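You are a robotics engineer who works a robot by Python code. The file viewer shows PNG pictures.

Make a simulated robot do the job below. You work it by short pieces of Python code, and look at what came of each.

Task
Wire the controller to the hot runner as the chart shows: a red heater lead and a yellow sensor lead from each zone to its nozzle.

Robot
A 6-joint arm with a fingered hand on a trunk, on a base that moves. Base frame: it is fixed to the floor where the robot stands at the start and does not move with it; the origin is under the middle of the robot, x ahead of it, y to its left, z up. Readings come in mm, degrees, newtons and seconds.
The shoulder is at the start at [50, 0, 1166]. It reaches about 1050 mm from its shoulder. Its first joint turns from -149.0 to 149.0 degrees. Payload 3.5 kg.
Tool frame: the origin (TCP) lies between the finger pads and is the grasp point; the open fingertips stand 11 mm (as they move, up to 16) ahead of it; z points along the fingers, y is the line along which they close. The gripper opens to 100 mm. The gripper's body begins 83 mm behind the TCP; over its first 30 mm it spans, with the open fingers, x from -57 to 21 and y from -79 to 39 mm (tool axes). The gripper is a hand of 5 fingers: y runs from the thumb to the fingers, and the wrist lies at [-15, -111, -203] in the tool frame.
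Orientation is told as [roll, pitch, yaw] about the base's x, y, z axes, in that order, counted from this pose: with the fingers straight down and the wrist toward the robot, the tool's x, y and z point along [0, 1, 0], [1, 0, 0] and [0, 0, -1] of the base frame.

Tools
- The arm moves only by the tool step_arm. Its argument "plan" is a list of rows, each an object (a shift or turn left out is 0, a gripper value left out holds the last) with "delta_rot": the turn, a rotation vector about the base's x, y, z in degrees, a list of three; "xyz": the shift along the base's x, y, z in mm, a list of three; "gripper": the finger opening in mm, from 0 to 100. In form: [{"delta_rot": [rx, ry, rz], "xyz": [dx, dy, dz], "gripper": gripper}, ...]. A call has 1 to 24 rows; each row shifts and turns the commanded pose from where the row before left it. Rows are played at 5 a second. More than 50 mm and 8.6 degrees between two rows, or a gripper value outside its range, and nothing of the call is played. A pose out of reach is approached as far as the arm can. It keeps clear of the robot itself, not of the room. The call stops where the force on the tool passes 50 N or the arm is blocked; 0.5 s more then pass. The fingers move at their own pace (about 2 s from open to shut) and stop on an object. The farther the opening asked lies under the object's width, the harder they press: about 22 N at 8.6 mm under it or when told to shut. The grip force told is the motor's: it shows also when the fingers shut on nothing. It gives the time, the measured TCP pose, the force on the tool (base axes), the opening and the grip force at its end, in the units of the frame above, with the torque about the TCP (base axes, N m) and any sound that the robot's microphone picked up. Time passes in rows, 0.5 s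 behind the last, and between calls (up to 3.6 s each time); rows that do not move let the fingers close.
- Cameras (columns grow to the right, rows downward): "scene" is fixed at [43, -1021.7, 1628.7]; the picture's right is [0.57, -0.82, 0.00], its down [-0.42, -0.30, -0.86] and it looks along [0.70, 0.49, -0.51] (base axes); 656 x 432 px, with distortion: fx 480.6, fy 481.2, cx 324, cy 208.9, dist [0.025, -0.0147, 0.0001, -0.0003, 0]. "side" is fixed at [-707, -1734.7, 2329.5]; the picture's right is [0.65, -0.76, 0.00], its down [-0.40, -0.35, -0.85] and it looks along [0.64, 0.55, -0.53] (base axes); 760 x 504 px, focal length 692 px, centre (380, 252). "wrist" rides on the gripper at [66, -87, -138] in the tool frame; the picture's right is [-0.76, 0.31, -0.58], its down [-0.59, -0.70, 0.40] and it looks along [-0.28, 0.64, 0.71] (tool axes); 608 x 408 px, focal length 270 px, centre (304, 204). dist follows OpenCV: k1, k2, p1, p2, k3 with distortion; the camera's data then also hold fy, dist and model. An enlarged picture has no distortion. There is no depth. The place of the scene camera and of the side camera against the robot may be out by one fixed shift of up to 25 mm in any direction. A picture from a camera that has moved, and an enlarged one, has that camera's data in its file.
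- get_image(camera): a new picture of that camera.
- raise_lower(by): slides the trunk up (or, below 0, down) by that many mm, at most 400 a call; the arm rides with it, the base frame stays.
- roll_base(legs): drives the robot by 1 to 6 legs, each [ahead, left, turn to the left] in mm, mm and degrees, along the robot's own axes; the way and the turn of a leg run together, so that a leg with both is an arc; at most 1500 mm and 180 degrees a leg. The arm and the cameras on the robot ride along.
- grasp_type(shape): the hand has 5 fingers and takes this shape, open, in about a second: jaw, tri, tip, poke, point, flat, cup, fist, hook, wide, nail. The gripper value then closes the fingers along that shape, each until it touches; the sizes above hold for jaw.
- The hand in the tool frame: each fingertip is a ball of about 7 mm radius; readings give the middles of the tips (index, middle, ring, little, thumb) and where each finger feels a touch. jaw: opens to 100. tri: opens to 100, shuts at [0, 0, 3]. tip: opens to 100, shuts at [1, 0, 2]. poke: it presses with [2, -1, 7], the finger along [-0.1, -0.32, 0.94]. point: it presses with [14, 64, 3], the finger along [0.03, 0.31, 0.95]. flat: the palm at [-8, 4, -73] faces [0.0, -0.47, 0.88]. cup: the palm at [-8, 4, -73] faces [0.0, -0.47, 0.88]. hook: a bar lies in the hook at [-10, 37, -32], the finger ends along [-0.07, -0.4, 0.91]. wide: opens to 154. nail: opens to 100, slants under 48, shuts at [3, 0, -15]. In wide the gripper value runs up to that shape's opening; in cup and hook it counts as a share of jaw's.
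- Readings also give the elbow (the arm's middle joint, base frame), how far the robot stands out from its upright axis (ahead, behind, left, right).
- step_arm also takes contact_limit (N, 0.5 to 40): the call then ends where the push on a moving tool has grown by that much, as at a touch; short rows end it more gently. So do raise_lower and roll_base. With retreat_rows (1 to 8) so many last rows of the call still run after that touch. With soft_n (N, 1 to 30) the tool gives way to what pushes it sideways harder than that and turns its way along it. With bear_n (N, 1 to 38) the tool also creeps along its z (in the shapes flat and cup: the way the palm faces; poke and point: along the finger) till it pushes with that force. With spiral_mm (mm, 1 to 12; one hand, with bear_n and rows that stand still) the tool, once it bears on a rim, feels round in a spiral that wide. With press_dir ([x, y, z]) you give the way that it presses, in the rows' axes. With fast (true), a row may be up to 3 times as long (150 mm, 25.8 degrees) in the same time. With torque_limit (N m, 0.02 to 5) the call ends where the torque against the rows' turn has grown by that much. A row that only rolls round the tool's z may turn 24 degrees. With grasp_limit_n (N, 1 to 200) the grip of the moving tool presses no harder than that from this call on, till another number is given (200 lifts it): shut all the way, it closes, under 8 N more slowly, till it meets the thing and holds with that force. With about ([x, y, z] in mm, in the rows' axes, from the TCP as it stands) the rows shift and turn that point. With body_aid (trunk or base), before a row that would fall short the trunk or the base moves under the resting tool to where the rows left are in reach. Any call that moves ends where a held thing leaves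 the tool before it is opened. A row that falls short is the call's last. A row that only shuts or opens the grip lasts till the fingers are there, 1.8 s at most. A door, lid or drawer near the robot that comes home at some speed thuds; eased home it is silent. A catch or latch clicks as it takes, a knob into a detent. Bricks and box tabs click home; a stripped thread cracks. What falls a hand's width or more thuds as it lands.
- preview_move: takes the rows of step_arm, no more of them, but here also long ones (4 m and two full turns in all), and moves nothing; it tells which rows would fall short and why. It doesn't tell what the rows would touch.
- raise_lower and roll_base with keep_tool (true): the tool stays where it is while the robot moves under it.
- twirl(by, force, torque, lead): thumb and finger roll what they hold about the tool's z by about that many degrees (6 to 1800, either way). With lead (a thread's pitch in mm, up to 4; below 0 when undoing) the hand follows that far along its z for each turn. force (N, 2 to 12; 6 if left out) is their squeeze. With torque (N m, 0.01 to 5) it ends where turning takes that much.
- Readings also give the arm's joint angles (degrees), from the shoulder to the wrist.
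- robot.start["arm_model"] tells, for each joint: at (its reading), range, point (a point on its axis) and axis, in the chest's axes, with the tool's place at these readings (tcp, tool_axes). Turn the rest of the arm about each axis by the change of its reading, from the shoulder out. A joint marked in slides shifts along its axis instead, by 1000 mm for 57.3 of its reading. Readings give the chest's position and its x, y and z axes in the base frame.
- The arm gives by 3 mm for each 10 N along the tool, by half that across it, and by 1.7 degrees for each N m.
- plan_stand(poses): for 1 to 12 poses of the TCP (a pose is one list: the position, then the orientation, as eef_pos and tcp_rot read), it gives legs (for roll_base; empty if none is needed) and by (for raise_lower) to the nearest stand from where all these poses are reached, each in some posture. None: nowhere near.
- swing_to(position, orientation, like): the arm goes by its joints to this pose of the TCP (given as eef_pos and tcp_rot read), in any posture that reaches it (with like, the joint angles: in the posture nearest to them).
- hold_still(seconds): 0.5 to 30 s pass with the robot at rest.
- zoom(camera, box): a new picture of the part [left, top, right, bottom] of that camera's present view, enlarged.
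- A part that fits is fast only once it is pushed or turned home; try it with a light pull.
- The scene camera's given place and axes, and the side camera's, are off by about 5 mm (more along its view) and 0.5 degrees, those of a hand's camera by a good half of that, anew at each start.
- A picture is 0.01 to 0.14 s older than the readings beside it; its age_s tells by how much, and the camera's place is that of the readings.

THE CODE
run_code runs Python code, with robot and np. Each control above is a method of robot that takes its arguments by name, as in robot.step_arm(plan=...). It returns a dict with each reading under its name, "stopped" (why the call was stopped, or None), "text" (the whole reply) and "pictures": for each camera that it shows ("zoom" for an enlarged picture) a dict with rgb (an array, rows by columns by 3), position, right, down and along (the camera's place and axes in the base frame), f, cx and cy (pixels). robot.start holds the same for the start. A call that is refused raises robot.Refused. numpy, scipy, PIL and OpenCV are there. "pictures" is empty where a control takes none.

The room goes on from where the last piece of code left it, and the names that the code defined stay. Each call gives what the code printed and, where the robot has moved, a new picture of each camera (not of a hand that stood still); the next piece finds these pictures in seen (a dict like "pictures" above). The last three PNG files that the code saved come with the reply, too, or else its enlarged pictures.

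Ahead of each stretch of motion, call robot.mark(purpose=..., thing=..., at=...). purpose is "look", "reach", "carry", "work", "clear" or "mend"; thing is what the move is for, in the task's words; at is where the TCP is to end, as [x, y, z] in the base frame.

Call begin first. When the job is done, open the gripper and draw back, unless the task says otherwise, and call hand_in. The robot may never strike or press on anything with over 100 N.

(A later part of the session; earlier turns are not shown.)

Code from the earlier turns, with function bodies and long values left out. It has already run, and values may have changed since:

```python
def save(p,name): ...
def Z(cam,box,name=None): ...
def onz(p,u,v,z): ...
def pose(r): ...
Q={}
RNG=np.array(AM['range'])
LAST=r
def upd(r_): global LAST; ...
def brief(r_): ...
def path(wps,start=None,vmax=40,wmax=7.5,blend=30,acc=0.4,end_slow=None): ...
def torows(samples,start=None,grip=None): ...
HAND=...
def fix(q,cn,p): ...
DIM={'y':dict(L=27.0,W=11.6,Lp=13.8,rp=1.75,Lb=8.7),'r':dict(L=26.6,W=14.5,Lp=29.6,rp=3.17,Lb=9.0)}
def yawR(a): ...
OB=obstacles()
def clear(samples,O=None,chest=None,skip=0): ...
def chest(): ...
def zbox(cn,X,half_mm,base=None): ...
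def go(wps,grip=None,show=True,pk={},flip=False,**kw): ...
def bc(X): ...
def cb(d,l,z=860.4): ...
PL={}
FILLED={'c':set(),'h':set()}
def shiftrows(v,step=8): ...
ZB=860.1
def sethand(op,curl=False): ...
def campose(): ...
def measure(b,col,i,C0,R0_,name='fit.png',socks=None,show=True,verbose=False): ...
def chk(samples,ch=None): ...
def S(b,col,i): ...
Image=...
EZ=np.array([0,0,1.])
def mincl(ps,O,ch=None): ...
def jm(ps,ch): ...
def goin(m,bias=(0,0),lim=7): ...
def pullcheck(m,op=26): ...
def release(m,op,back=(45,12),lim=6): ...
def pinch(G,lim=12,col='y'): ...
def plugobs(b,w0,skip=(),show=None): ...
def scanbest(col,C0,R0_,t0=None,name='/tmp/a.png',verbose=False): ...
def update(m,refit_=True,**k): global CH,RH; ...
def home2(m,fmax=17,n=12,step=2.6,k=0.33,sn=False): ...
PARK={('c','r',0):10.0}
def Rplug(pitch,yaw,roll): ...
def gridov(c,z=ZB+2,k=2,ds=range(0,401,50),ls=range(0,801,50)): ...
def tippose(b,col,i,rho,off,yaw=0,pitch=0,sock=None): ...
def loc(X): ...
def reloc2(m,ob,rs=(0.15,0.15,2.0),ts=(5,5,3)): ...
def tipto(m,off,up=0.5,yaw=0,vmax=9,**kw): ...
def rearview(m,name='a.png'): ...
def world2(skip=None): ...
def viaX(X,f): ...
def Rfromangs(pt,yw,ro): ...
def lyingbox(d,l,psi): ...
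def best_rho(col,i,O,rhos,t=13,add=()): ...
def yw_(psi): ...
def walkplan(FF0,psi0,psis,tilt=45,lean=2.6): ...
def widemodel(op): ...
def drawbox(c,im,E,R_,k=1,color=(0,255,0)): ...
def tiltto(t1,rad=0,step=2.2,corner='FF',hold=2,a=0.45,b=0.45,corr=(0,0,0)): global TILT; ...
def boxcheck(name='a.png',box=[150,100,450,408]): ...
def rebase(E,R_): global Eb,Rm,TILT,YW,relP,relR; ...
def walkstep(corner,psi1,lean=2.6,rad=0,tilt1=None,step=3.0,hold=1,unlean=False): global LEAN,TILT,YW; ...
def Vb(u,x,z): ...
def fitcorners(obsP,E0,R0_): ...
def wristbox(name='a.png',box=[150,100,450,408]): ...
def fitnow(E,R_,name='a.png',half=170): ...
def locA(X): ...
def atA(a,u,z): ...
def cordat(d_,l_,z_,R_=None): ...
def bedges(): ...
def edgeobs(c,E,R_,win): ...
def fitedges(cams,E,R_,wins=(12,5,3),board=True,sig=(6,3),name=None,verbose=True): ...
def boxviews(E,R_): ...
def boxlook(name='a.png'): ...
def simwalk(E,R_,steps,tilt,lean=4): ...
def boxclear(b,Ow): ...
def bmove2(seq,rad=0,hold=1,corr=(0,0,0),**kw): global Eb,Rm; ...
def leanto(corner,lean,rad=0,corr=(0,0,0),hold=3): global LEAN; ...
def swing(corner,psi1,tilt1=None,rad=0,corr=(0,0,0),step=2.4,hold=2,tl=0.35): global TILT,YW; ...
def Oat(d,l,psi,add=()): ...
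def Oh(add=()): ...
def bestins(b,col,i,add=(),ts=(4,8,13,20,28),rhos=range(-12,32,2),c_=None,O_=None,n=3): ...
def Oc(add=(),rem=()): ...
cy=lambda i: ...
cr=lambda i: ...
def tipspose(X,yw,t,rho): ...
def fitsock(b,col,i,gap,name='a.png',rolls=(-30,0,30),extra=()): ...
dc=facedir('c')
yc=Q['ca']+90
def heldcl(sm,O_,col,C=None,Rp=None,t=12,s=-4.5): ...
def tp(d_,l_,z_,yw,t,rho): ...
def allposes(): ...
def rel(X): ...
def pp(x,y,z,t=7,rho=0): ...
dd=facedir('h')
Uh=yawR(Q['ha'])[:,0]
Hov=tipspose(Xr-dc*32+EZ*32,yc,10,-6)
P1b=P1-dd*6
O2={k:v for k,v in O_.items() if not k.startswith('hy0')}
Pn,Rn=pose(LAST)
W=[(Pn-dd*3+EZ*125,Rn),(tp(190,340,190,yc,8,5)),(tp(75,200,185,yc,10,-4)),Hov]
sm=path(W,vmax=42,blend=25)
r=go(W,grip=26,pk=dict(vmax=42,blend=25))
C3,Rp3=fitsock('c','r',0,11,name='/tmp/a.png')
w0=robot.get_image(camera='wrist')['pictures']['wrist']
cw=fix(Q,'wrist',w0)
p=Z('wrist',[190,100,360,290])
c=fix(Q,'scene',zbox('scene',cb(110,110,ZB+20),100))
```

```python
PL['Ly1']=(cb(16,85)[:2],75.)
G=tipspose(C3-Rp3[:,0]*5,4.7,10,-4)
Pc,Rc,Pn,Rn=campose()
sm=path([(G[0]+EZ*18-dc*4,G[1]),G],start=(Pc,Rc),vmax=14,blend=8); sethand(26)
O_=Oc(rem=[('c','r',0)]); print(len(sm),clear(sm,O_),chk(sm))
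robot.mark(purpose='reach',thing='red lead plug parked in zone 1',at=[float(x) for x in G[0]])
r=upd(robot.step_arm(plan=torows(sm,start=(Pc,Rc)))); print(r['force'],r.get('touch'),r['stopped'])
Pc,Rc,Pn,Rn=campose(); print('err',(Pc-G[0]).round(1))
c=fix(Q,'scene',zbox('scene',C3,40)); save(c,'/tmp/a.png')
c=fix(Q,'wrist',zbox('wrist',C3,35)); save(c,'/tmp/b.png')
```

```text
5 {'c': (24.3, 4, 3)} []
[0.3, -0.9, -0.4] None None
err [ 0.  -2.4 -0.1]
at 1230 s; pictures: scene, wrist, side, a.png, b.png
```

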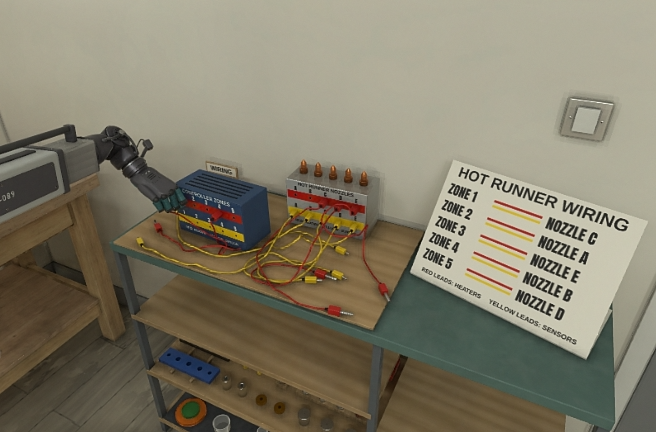

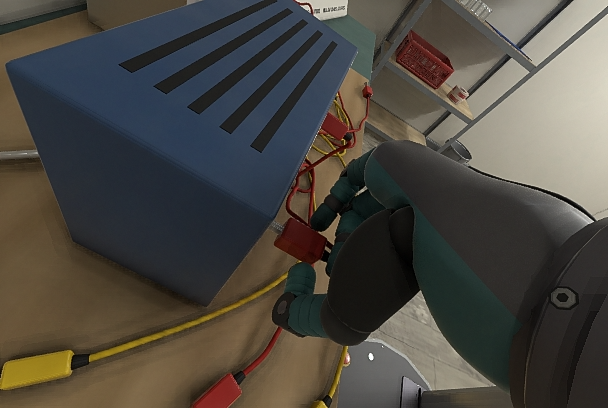

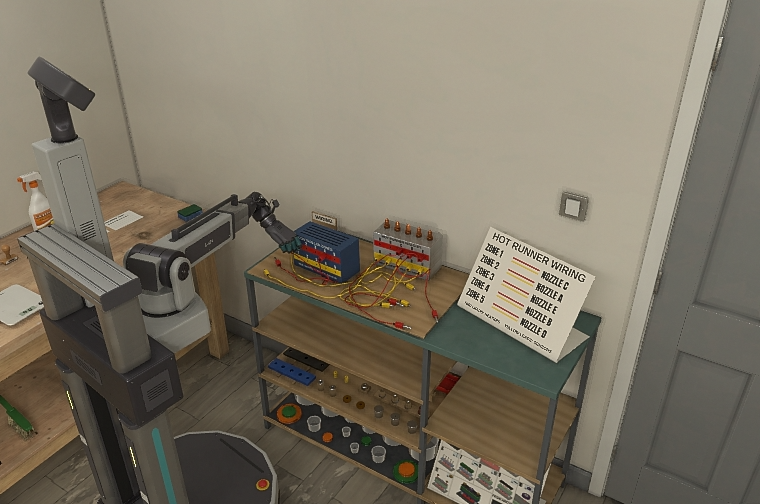

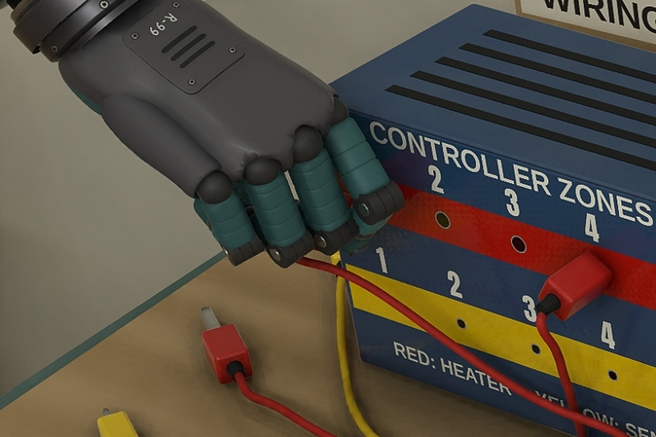

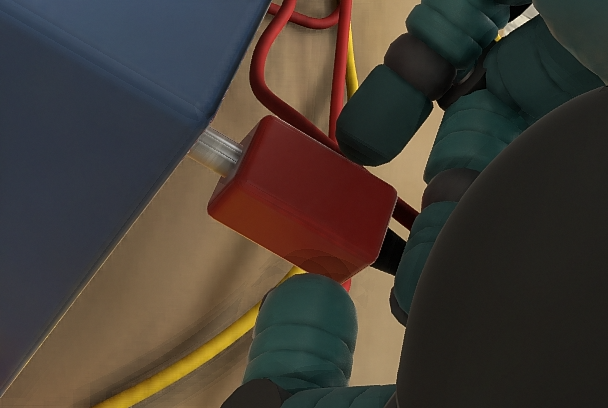

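```python
ok=pinch(G,22,'r'); print(ok); brief(LAST)
if ok:
    robot.mark(purpose='work',thing='red lead plug out of zone 1',at=[float(x) for x in pose(LAST)[0]-dc*28])
    r=upd(robot.step_arm(plan=shiftrows(-dc*28,7),contact_limit=14)); brief(r)
    PARK.clear(); FILLED['c'].discard(('r',0)); sethand(16,True)
    CH,RH=scanbest('r',np.array([8.5,-1,-13.5]),Rplug(10,-3,0),t0=10)
```

```text
err [ 0.  -2.4 -0.1]
closed 12.6 [-0.8, -1.6, 0.1] [[2.9, 9.3, -15.2], None, None, None, [1.3, -7.1, -11.9]] [3.3, 12.7, -15.6] [2.6, -14.7, -15.5]
True
stopped: None | t: 1231.4 | eef_pos: [723.7, -62.8, 945.6] | tcp_rot: [10.0, -4.0, -85.1] | force: [-0.8, -1.6, 0.1] | moment: [0.02, 0.0, -0.04] | grip_width: 12.6 | grasp_force: 22.0 | fingertips: [[3.3, 12.7, -15.6], [-8.9, -13.2, -34.3], [-24.5, -16.9, -42.0], [-32.9, -16.0, -49.7], [2.6, -14.7, -15.5]] | touch: [[2.9, 9.3, -15.2], None, None, None, [1.3, -7.1, -11.9]] | joint angles: [-20.6, 82.0, 0.0, 5.2, -42.0, -86.8, 113.4] | joints allow a turn about the tool's z of: [70.0, -50.0]
stopped: None | t: 1233.1 | eef_pos: [696.5, -63.9, 944.7] | tcp_rot: [10.1, -4.0, -85.0] | force: [-0.2, -0.1, -0.1] | moment: [0.01, -0.01, 0.02] | grip_width: 10.5 | grasp_force: 21.8 | fingertips: [[4.8, 13.1, -15.6], [-8.3, -16.2, -48.4], [-22.2, -19.7, -54.7], [-32.8, -16.7, -63.7], [1.6, -12.1, -15.1]] | touch: [[4.9, 9.4, -16.2], None, None, None, [3.1, -6.3, -13.8]] | joint angles: [-21.4, 81.6, 0.0, 3.7, -42.0, -87.0, 114.3] | joints allow a turn about the tool's z of: [70.0, -30.0]
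in hand [  8.1   0.1 -12.3] [ 9.8 -4.4 -5.1] [(395, 37)] cost 14.5 tips yaw -7.2 scores [19, 7, -10, -25, -31, -17, 6, 25, -31]
at 1233 s; pictures: scene, wrist, side, a.png
```

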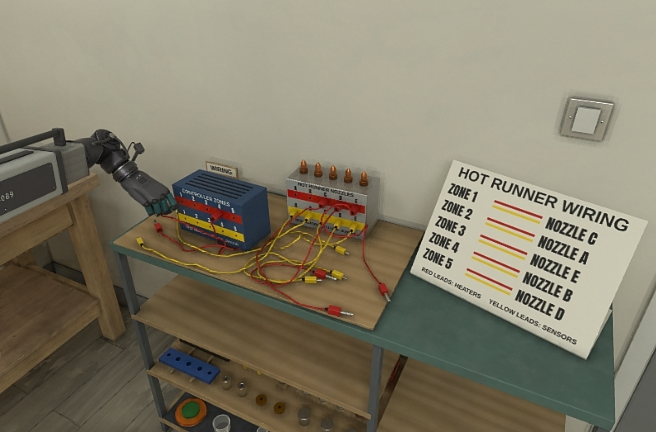

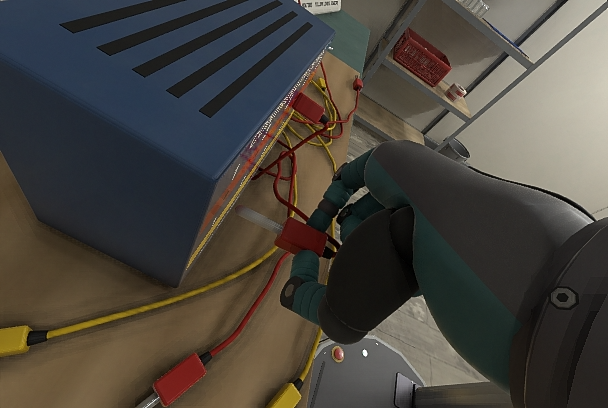

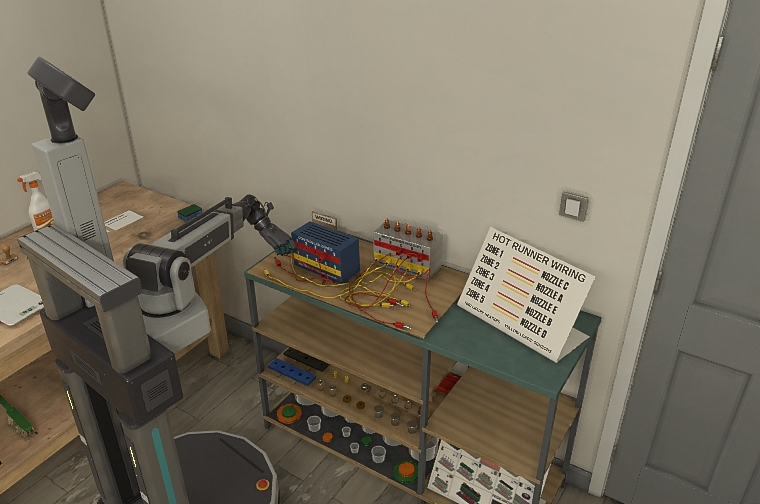

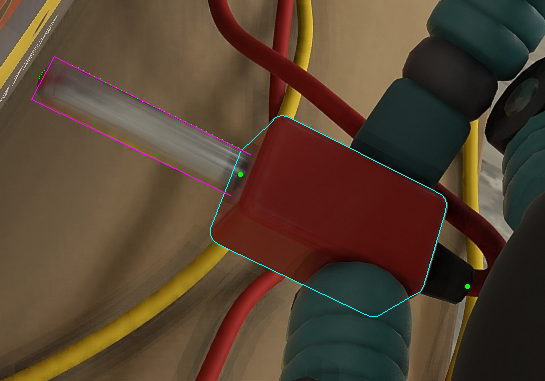

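```python
O_=Oc()
for rho in (-20,-16,-12,-8,-4,0):
    ps=[tippose('h','r',1,rho,(a,0,0)) for a in (-6,15,29.5)]; print(rho,clear(ps,O_),chk(ps))
rho=-12
E_=tippose('h','r',1,rho,(-42,4,8))
W=[tp(38,225,108,yc,6,-4),tp(30,300,112,yc,4,-4),tp(48,400,112,yc,8,-6),tp(125,455,110,7,10,-10),E_]
sm=path(W,vmax=32,blend=30); print(len(sm),chk(sm),clear(sm,O_),heldcl(sm,O_,'r',CH,RH))
```

```text
-20 {'c': (9.1, 0, 14), 'h': (10.4, 2, 2), 'hy0': (35.5, 2, 1), 'hy0b': (37.7, 1, 1), 'hr2': (15.8, 2, 3), 'hr2b': (20.3, 1, 3), 'hy1': (38.6, 2, 0)} []
-16 {'c': (16.4, 0, 14), 'h': (10.4, 2, 2), 'hy0': (38.6, 2, 1), 'hr2': (14.7, 2, 3), 'hr2b': (19.1, 1, 3), 'hy1': (39.6, 2, 0)} []
-12 {'c': (23.2, 0, 14), 'h': (10.4, 2, 2), 'hr2': (13.0, 2, 3), 'hr2b': (18.0, 1, 3)} []
-8 {'c': (29.8, 1, 14), 'h': (10.4, 2, 2), 'hr2': (11.3, 2, 3), 'hr2b': (16.2, 1, 3)} []
-4 {'c': (36.7, 1, 14), 'h': (10.4, 2, 2), 'hr2': (9.7, 2, 3), 'hr2b': (14.6, 1, 3)} []
0 {'h': (10.4, 2, 2), 'hr2': (7.9, 2, 3), 'hr2b': (13.0, 1, 3)} []
16 [] {'c': (20.7, 10, 2), 'cr3b': (37.1, 6, 0)} (3.3, 'cr3', 5)
at 1233 s; pictures: none, as the robot has not moved
```

```python
rho=-10
E_=tippose('h','r',1,rho,(-42,4,8))
W=[tp(30,215,116,yc,5,-4),tp(22,300,120,yc,2,-4),tp(42,400,116,yc,7,-6),tp(125,455,110,7,10,-9),E_]
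sm=path(W,vmax=30,blend=30); print(len(sm),chk(sm),clear(sm,O_),heldcl(sm,O_,'r',CH,RH))
robot.mark(purpose='carry',thing='red heater lead of zone 4 to nozzle B',at=[float(x) for x in E_[0]])
r=go(W,pk=dict(vmax=30,blend=30,end_slow=0.25))
m=measure('h','r',1,CH,RH,name='/tmp/b.png'); m['C'],m['Rm']=CH,RH; update(m,t0=10)
c=fix(Q,'scene',zbox('scene',cb(150,400,ZB+50),130)); Image.fromarray(gridov(c,k=2)).save('/tmp/c.png')
```

```text
17 [] {'c': (20.8, 11, 2)} (5.0, 'cr3b', 5)
stopped: None | t: 1237.2 | eef_pos: [880.6, -361.3, 955.3] | tcp_rot: [10.4, -10.1, -83.2] | force: [-1.1, 1.0, -0.8] | moment: [0.01, -0.02, -0.04] | grip_width: 10.2 | grasp_force: 21.8 | fingertips: [[4.5, 12.7, -15.2], [-8.1, -15.5, -49.7], [-22.2, -19.7, -54.7], [-32.8, -16.7, -63.7], [2.4, -11.8, -15.3]] | touch: [[3.8, 9.4, -14.7], None, None, None, [1.6, -7.3, -13.0]] | joint angles: [7.1, 83.0, 0.0, 11.8, -47.2, -67.0, 92.3] | joints allow a turn about the tool's z of: [80.0, -200.0]
shift [1.93, 1.7, -0.07, -0.02, -0.01, 0.08] {('r', 0): (0.45, [-0.2, -0.2]), ('r', 1): (0.41, [0.3, 0.2])}
plug [  8.    0.4 -12.4] [10.8  0.1 -4.7] [(424, 29)] cost 15.0 | tip [50.7  0.5 -4.3] | tip-socket along,right,up [-45.09, 10.83, 10.71] axis right,up deg [ 5.  -0.3]
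in hand [  8.    0.4 -12.4] [10.8  0.1 -4.7] [(424, 29)] cost 15.3 tips yaw -4.9 scores [28, 20, 3, -19, -30, -11, 21, 26, -30]
tip-socket along,right,up [-45.1, 10.84, 10.71] axis right,up [ 5.  -0.3]
at 1237 s; pictures: scene, wrist, side, b.png, a.png, c.png
```

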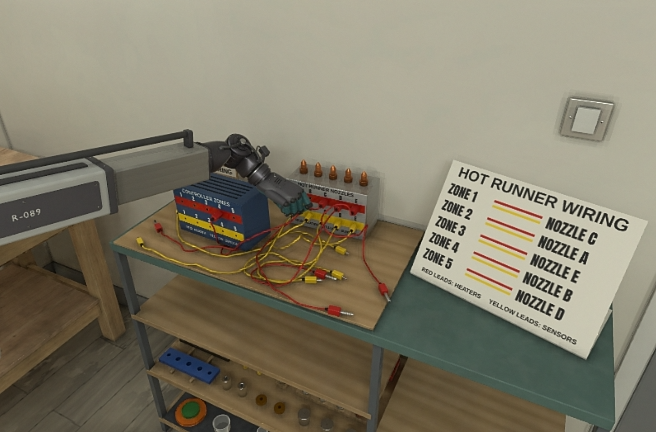

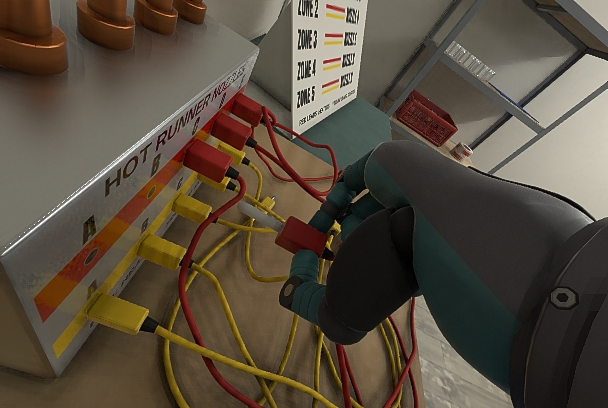

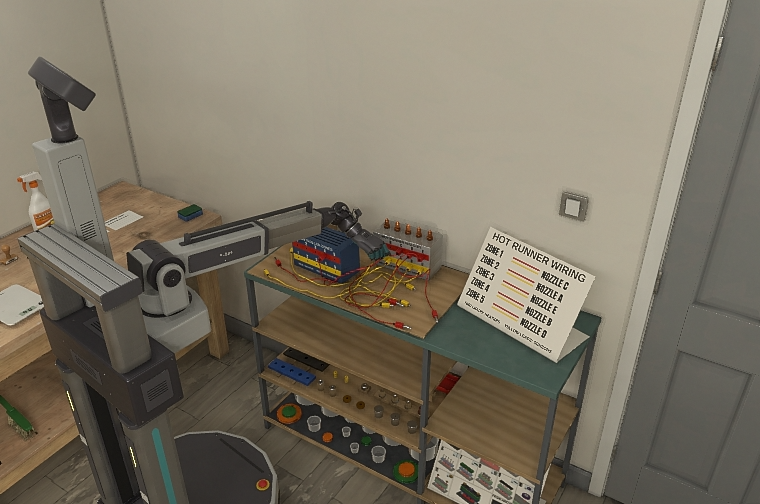

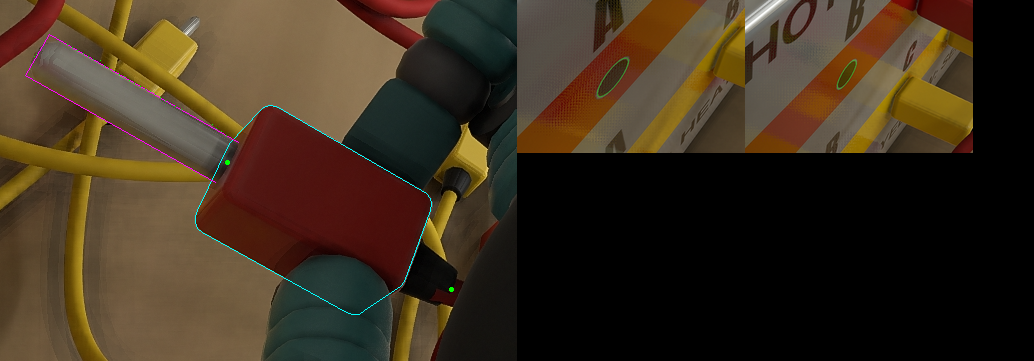

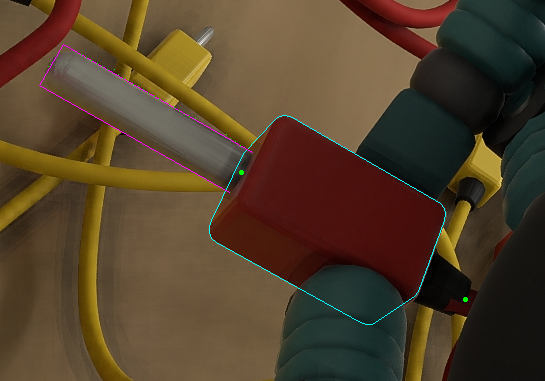

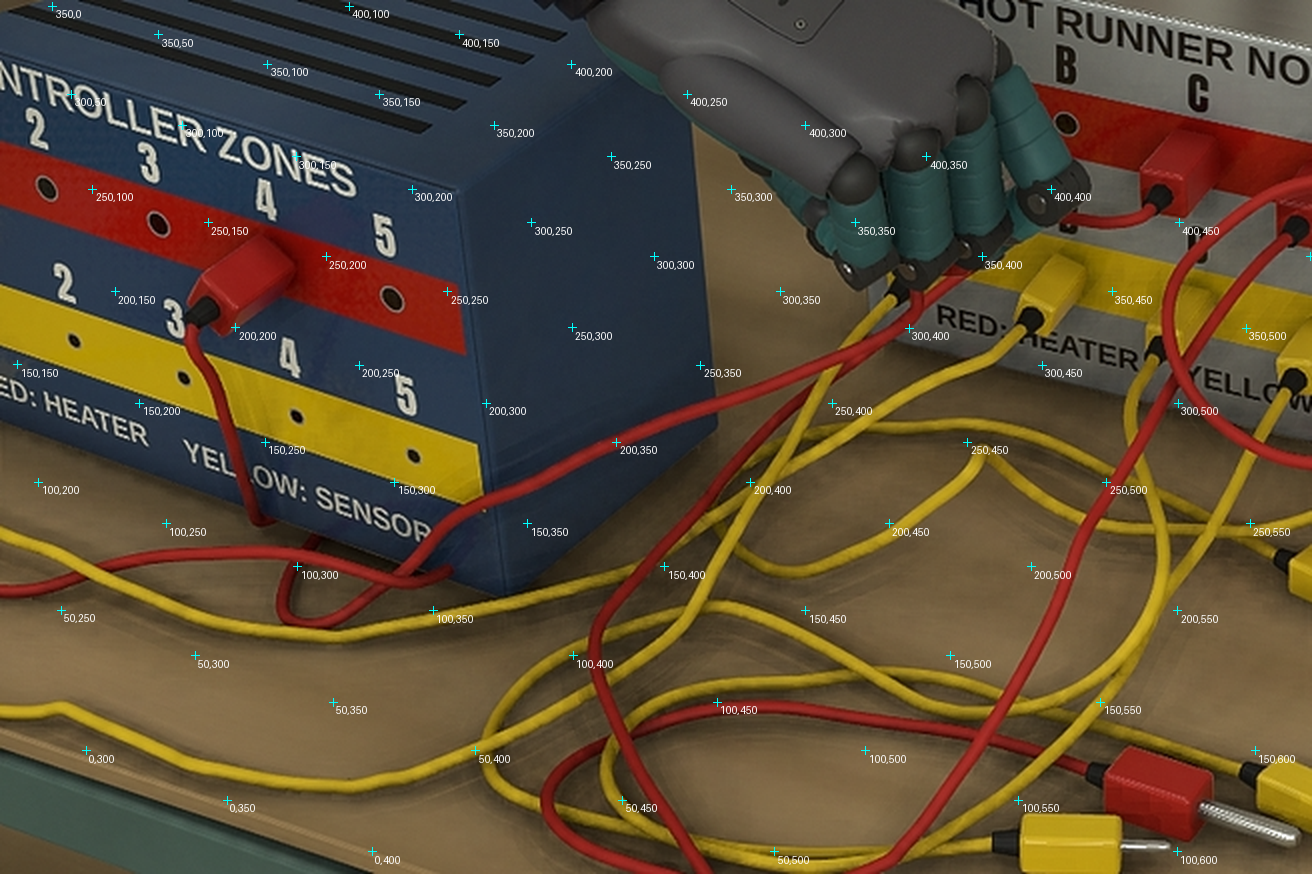

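```python
ob=plugobs('h',m['w0'],show='/tmp/b.png')
robot.mark(purpose='carry',thing='red heater lead of zone 4 to nozzle B',at=[float(x) for x in tippose('h','r',1,rho,(-8,0,0))[0]])
tipto(m,(-9,0,0),vmax=8); update(m,t0=10); brief(LAST)
c=fix(Q,'scene',zbox('scene',cb(150,400,ZB+50),130)); Image.fromarray(gridov(c,k=2,ds=[],ls=[])).save('/tmp/c.png')
```

```text
('r', 2) off along,right,up [2.62, -2.19, 0.91] roll 4 [(578, 0)] 51.0
('r', 3) off along,right,up [2.8, -1.82, 0.55] roll -2 [(422, 0)] 22.5
('r', 4) off along,right,up [2.97, -1.75, 0.6] roll -12 [(320, 0)] 9.7
('y', 0) off along,right,up [2.43, -1.56, 0.52] roll 0 [(643, 0)] 43.2
('y', 1) off along,right,up [2.34, -2.17, 1.93] roll 15 [(667, 0)] 55.5
('y', 2) off along,right,up [2.9, -0.97, 0.15] roll 4 [(438, 0)] 23.0
('y', 3) off along,right,up [2.77, -2.05, -0.27] roll 34 [(270, 0)] 23.2
('y', 4) off along,right,up [3.0, -2.01, 0.08] roll -36 [(216, 0)] 9.8
[-0.4, 0.3, 0.1] None
in hand [  8.4   0.9 -12.2] [10.5  2.7 -3.9] [(417, 36)] cost 17.3 tips yaw 2.5 scores [33, 28, 10, -18, -33, -17, 7, 12, -33]
tip-socket along,right,up [-8.6, 1.87, -0.59] axis right,up [2.4 1.4]
stopped: None | t: 1238.8 | eef_pos: [914.4, -346.2, 943.3] | tcp_rot: [11.4, -10.3, -78.3] | force: [-0.4, 0.3, 0.1] | moment: [0.02, -0.01, -0.03] | grip_width: 9.8 | grasp_force: 22.2 | fingertips: [[3.0, 13.2, -14.6], [-8.1, -15.5, -49.7], [-22.2, -19.7, -54.7], [-32.8, -16.7, -63.7], [4.1, -11.9, -14.8]] | touch: [[4.5, 9.4, -14.1], None, None, None, [2.3, -6.4, -11.2]] | joint angles: [6.3, 82.1, 0.0, 13.0, -47.0, -62.6, 90.6] | joints allow a turn about the tool's z of: [60.0, -170.0]
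at 1239 s; pictures: scene, wrist, side, b.png, a.png, c.png
```

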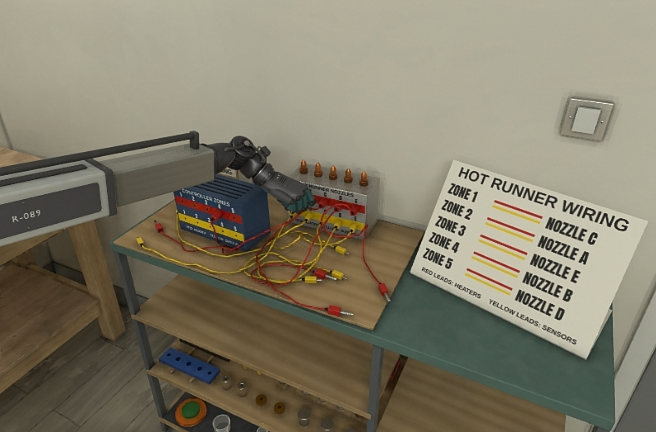

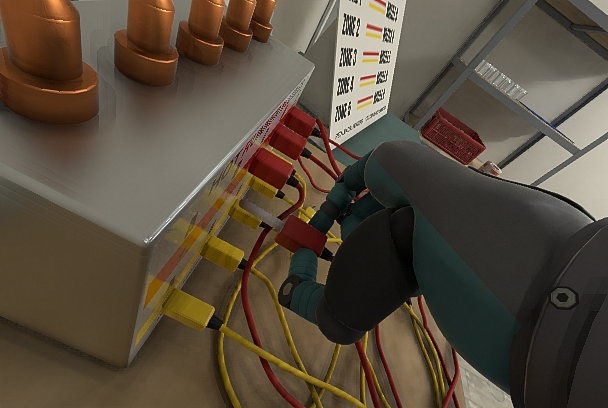

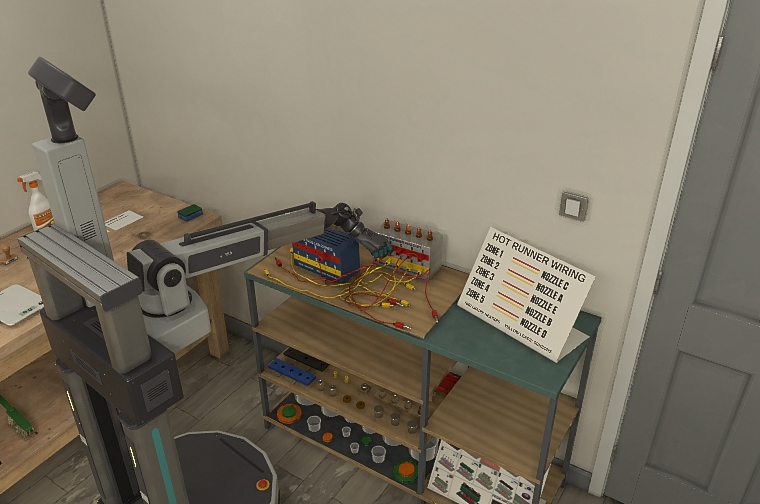

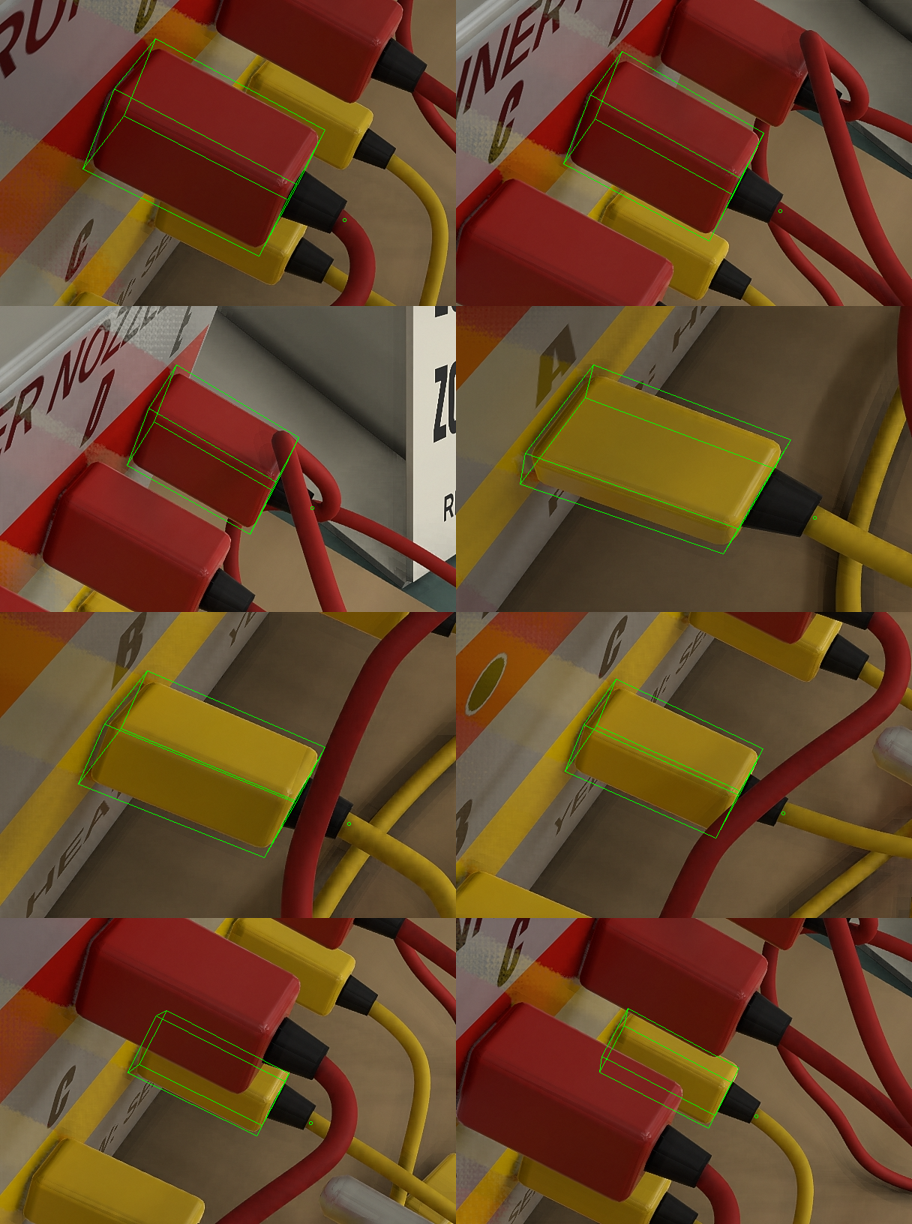

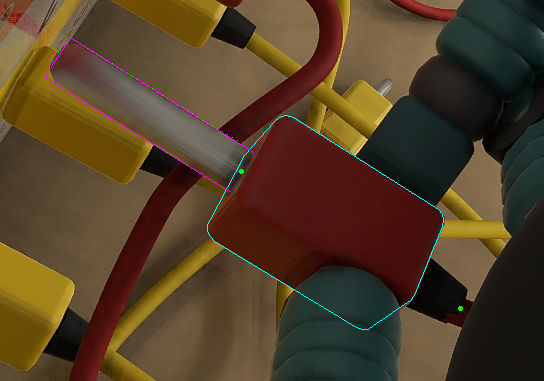

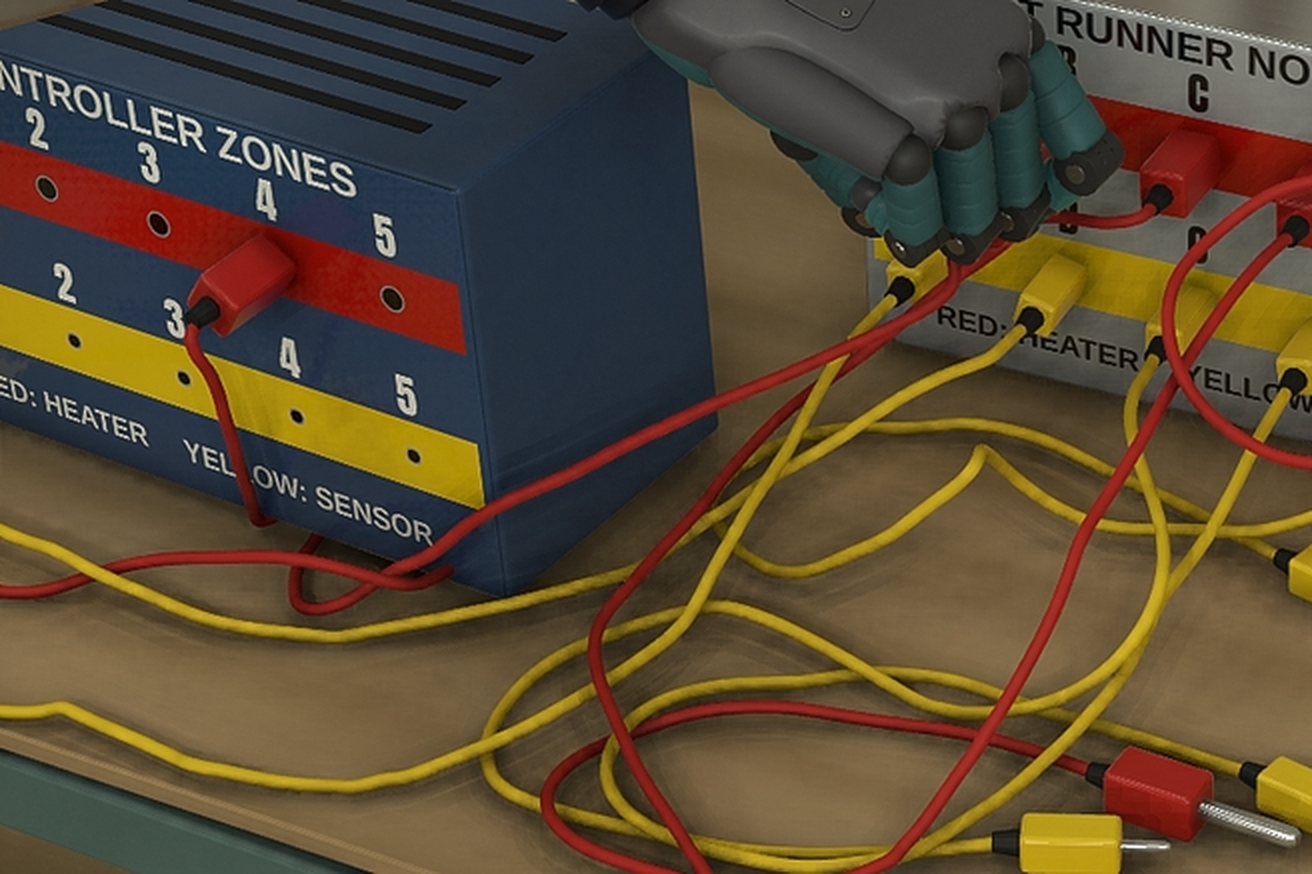

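```python
robot.mark(purpose='work',thing='red heater plug into nozzle B',at=[float(x) for x in tippose('h','r',1,rho,(29.5,0,0))[0]])
tipto(m,(-5,0,0),vmax=8); update(m,t0=10)
```

```text
[-1.2, 1.1, -0.8] None
in hand [  8.5   0.9 -12.2] [10.3  2.6 -4. ] [(385, 36)] cost 24.6 tips yaw -0.5 scores [19, 9, -5, -19, -17, -1, 15, 32, -20]
tip-socket along,right,up [-5.75, 0.81, 0.28] axis right,up [-0.5  0.5]
at 1240 s; pictures: scene, wrist, side, a.png
```

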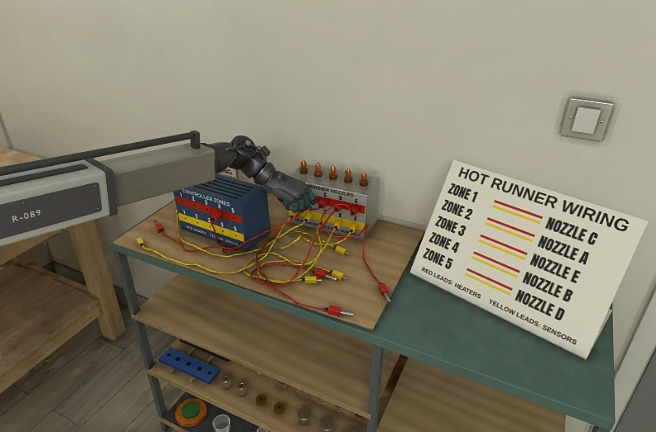

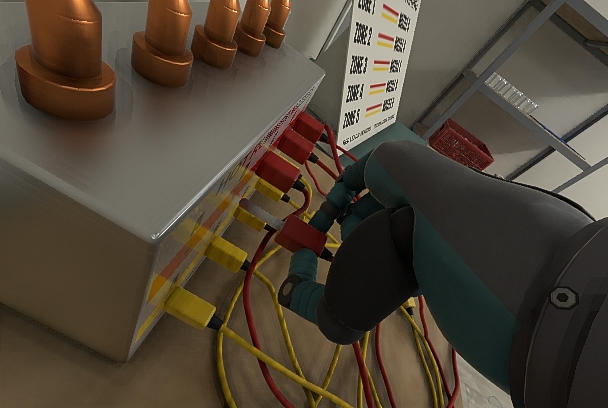

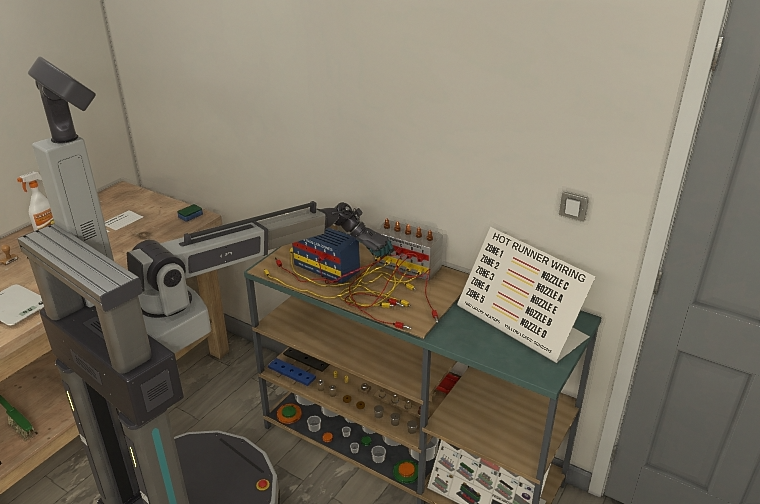

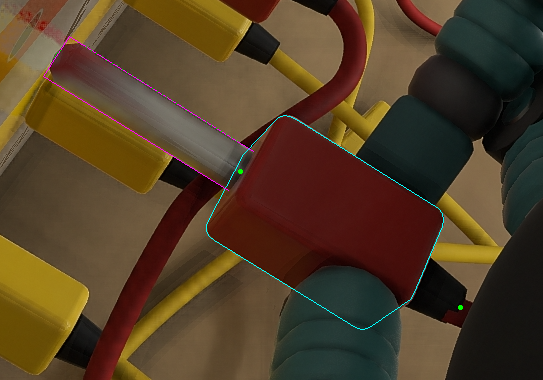

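```python
r,dp=goin(m)
if dp>10: sn=home2(m); print(sn)
brief(LAST)
```

```text
depth 18.4 [-4.5, 0.6, 0.2] None None
depth 20.8 F along,right,up [-8.8, 0.8, 0.9] [0.05, -0.15, -0.11] None
depth 20.9 F along,right,up [-12.5, 0.1, -0.2] [0.1, -0.22, -0.12] None
depth 25.6 F along,right,up [-9.6, 0.4, -0.8] [0.08, -0.18, -0.12] None
depth 27.0 F along,right,up [-11.2, 0.8, -0.8] [0.04, -0.14, -0.14] None
depth 30.0 F along,right,up [-11.5, -0.4, -1.6] [0.05, -0.19, -0.09] None
depth 31.6 F along,right,up [-11.2, -2.0, -1.7] [0.0, -0.18, -0.03] snap
depth 33.6 F along,right,up [-17.9, -2.0, -1.4] [0.02, -0.23, -0.07] None
True
stopped: None | t: 1246.6 | eef_pos: [955.1, -337.8, 944.3] | tcp_rot: [10.6, -10.2, -75.8] | force: [-17.9, -1.7, -1.4] | moment: [0.02, -0.23, -0.07] | grip_width: 9.7 | grasp_force: 21.7 | fingertips: [[4.5, 13.0, -15.1], [-8.1, -15.5, -49.7], [-22.2, -19.7, -54.7], [-32.8, -16.7, -63.7], [3.0, -12.2, -16.0]] | touch: [[4.1, 9.2, -13.8], None, None, None, [1.0, -6.7, -12.6]] | joint angles: [5.5, 82.5, 0.0, 15.1, -46.5, -62.4, 88.3] | joints allow a turn about the tool's z of: [30.0, -150.0]
at 1247 s; pictures: scene, wrist, side
```

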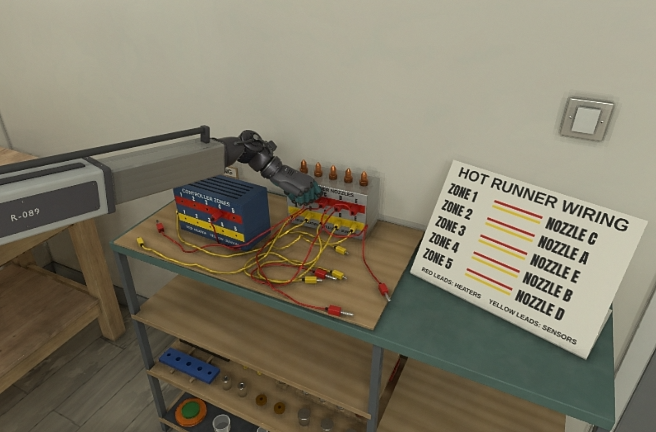

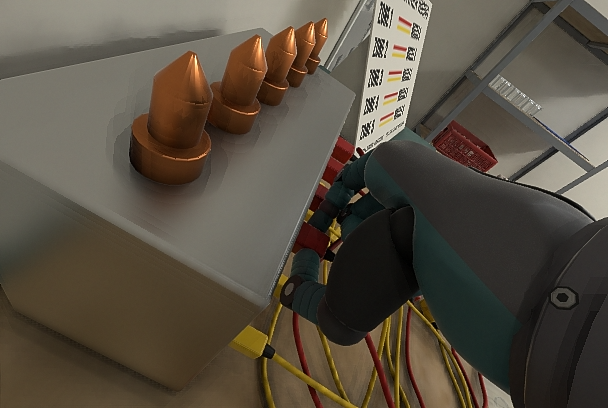

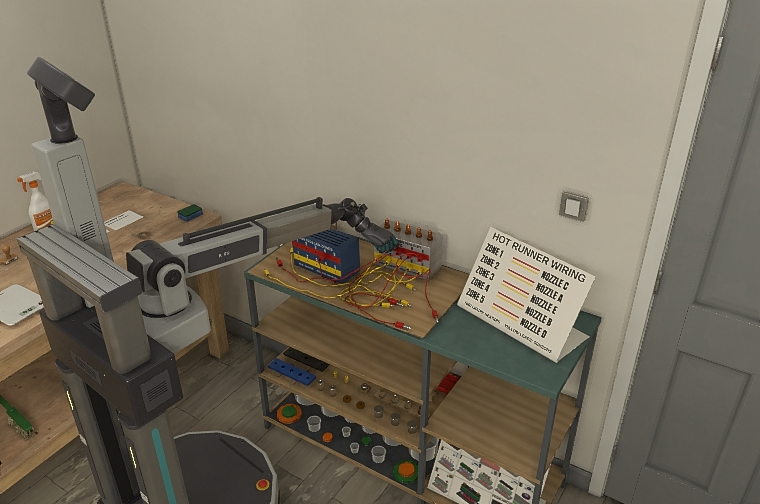

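```python
f2=pullcheck(m)
sockB=m['sock'].copy(); sockA=sockB+(S('h','r',0)-S('h','r',1))
if f2>2.5:
    release(m,25,back=(22,26))
c=fix(Q,'scene',zbox('scene',cb(150,400,ZB+50),130)); Image.fromarray(gridov(c,k=2,ds=[],ls=[])).save('/tmp/c.png')
```

```text
pull 4.5 depth 33.6 -> 30.1 [4.9, -1.7, 1.6] None
back [928.2, -341.2, 969.5] [0.1, 0.0, 0.1] None
at 1252 s; pictures: scene, wrist, side, c.png
```

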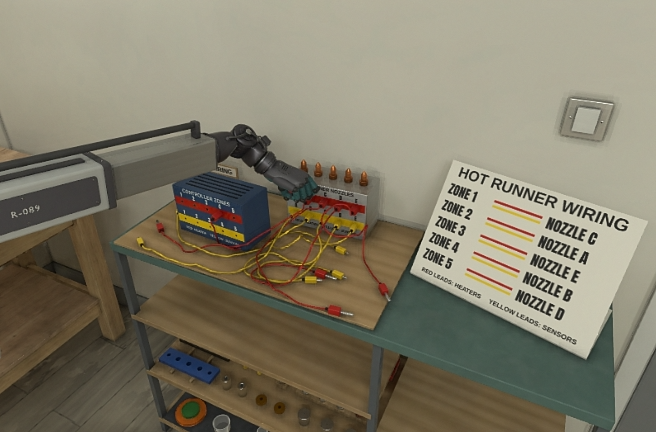

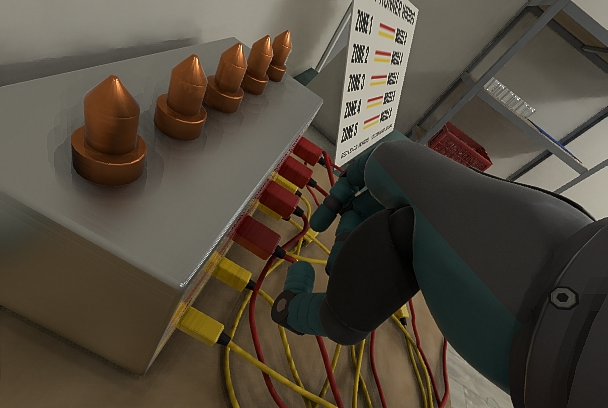

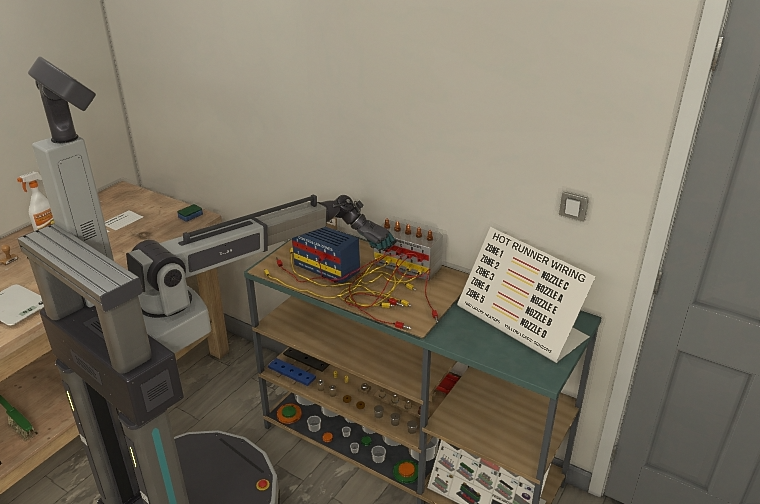

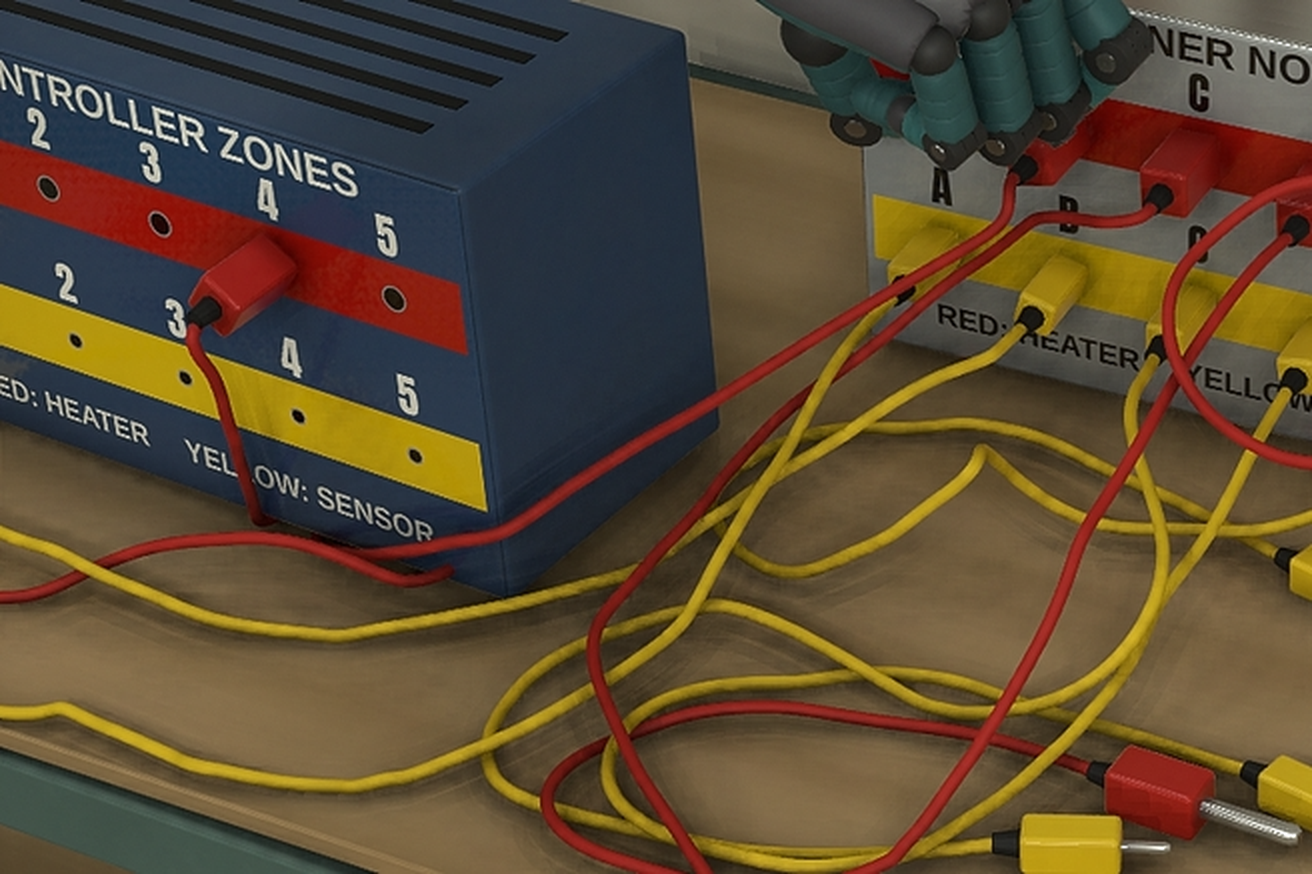

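```python
sethand(16,True)
for i,h in enumerate(HAND): print(i,h)
print(RNG, DIM)
print(OB['c'],OB['h'],OB['nozzles'],OB['wall'])
```

```text
0 ((2.5, -15.0, -14.5), (1, -42.0, -26), 6.5)
1 ((-1, -42.0, -26), (-1, -37.0, -50), 9.5)
2 ((-1, -37.0, -50), (0, -35, -95), 15)
3 ((3.3, 15.0, -14.3), (5, 37.0, -44), 6.5)
4 ((5, 37.0, -44), (6, 24, -80), 9)
5 ((-8.5, -12, -48), (-11, 25, -37), 8)
6 ((-11, 25, -37), (-11, 27, -82), 9.5)
7 ((-24, -17, -55), (-29, 24, -38), 8)
8 ((-29, 24, -38), (-28, 25, -82), 9.5)
9 ((-33, -16, -62), (-46, 18, -41.5), 8)
10 ((-46, 18, -41.5), (-46, 18, -80), 9.5)
11 ((6, 22, -85), (3, -55, -135), 15)
12 ((-20, 22, -88), (-15, -55, -135), 16)
13 ((-43, 15, -85), (-35, -55, -135), 15)
14 ((-15, -68, -146), (-15, -80, -162), 38)
15 ((-15, -111, -203), (-15, -111, -204), 55)
16 ((69, -92, -148), (69, -93, -149), 16)
[[-147.   147. ]
 [  38.   138. ]
 [   0.     0. ]
 [   0.5   18.7]
 [-164.   164. ]
 [-115.   115. ]
 [-172.   172. ]] {'y': {'L': 28, 'W': 13, 'Lp': 13.9, 'rp': 1.75, 'Lb': 8.7, 'RR': 2.2}, 'r': {'L': 27.87, 'W': 15.92, 'Lp': 29.5, 'rp': 3.17, 'Lb': 9.0, 'RR': 2.1}}
(array([ 817.6, -146.5,  933.1]), array([[ 0.1,  1. ,  0. ],
       [-1. ,  0.1,  0. ],
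       [ 0. , -0. ,  1. ]]), array([119.1,  54.5,  72.3])) (array([1031.2, -368.4,  932. ]), array([[ 0.2,  1. ,  0. ],
       [-1. ,  0.2, -0. ],
       [-0. ,  0. ,  1. ]]), array([119.1,  54. ,  72.3])) (array([1034.1, -367.8, 1029.2]), array([[ 0.2,  1. ,  0. ],
       [-1. ,  0.2, -0. ],
       [-0. ,  0. ,  1. ]]), array([105.,  15.,  25.])) (array([1153.8, -243.9, 1000. ]), array([[ 1. , -0.2,  0. ],
       [ 0.2,  1. ,  0. ],
       [ 0. ,  0. ,  1. ]]), array([  50., 1500., 1000.]))
at 1252 s; pictures: none, as the robot has not moved
```

```python
O_=Oc(); O3={k:v for k,v in O_.items() if k!='board'}
C,yw=PL['Lr4']; print(C,yw)
sethand(25)
for t in (0,4,8,12):
    row=[]
    for rho in (0,5,10,15,20,25):
        G=tipspose(np.r_[C,ZB+8]-yawR(yw)[:,0]*5,yw,t,rho)
        ps=[G,(G[0]+EZ*30,G[1])]
        row.append((rho,mincl(ps,O3),mincl(ps[:1],{'b':OB['board']})[0],jm(ps,chest()[0])))
    print(t,row)
for dy in (-10,-20,-30):
    G=tipspose(np.r_[C,ZB+8]-yawR(yw)[:,0]*5,yw+dy,6,10); print(dy,mincl([G],O3))
```

```text
[916.8 -78.7 868.1] 56.005066666286396
Traceback (most recent call last):
  File "code642", line 7, in <module>
    G=tipspose(np.r_[C,ZB+8]-yawR(yw)[:,0]*5,yw,t,rho)
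               ~~~~~~~~~~~~~^~~~~~~~~~~~~~~~
ValueError: operands could not be broadcast together with shapes (4,) (3,)
at 1252 s; pictures: none, as the robot has not moved
```

```python
C=np.array(C[:3]); 
for t in (0,4,8,12):
    row=[]
    for rho in (0,5,10,15,20,25):
        G=tipspose(C-yawR(yw)[:,0]*5,yw,t,rho)
        ps=[G,(G[0]+EZ*30,G[1])]
        row.append((rho,mincl(ps,O3),mincl(ps[:1],{'b':OB['board']})[0],jm(ps,chest()[0])))
    print(t,row)
for dy in (-10,-20,-30):
    G=tipspose(C-yawR(yw)[:,0]*5,yw+dy,6,10); print(dy,mincl([G],O3))
```

```text
0 [(0, (-41.6, 'c', 14), 1.4, 31), (5, (-36.3, 'c', 14), -0.3, 28), (10, (-32.0, 'c', 14), -2.0, 24), (15, (-23.8, 'c', 14), -3.7, 21), (20, (-14.3, 'c', 14), -5.3, 17), (25, (-4.8, 'c', 14), -6.9, 13)]
4 [(0, (-43.3, 'c', 14), 1.4, 33), (5, (-38.1, 'c', 14), -0.3, 30), (10, (-33.8, 'c', 14), -2.0, 27), (15, (-29.2, 'c', 14), -3.7, 23), (20, (-20.5, 'c', 14), -5.3, 19), (25, (-11.2, 'c', 14), -6.8, 15)]
8 [(0, (-45.7, 'c', 14), 1.4, 35), (5, (-40.5, 'c', 14), -0.3, 32), (10, (-36.2, 'c', 14), -2.0, 29), (15, (-33.0, 'c', 14), -3.6, 26), (20, (-26.9, 'c', 14), -5.2, 22), (25, (-18.0, 'c', 14), -6.8, 18)]
12 [(0, (-48.7, 'c', 14), 1.5, 37), (5, (-43.4, 'c', 14), -0.2, 34), (10, (-39.2, 'c', 14), -1.9, 31), (15, (-35.9, 'c', 14), -3.6, 28), (20, (-33.1, 'c', 14), -5.2, 24), (25, (-25.0, 'c', 14), -6.8, 20)]
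-10 (-34.7, 'c', 14)
-20 (-34.5, 'c', 14)
-30 (-34.0, 'c', 14)
at 1252 s; pictures: none, as the robot has not moved
```

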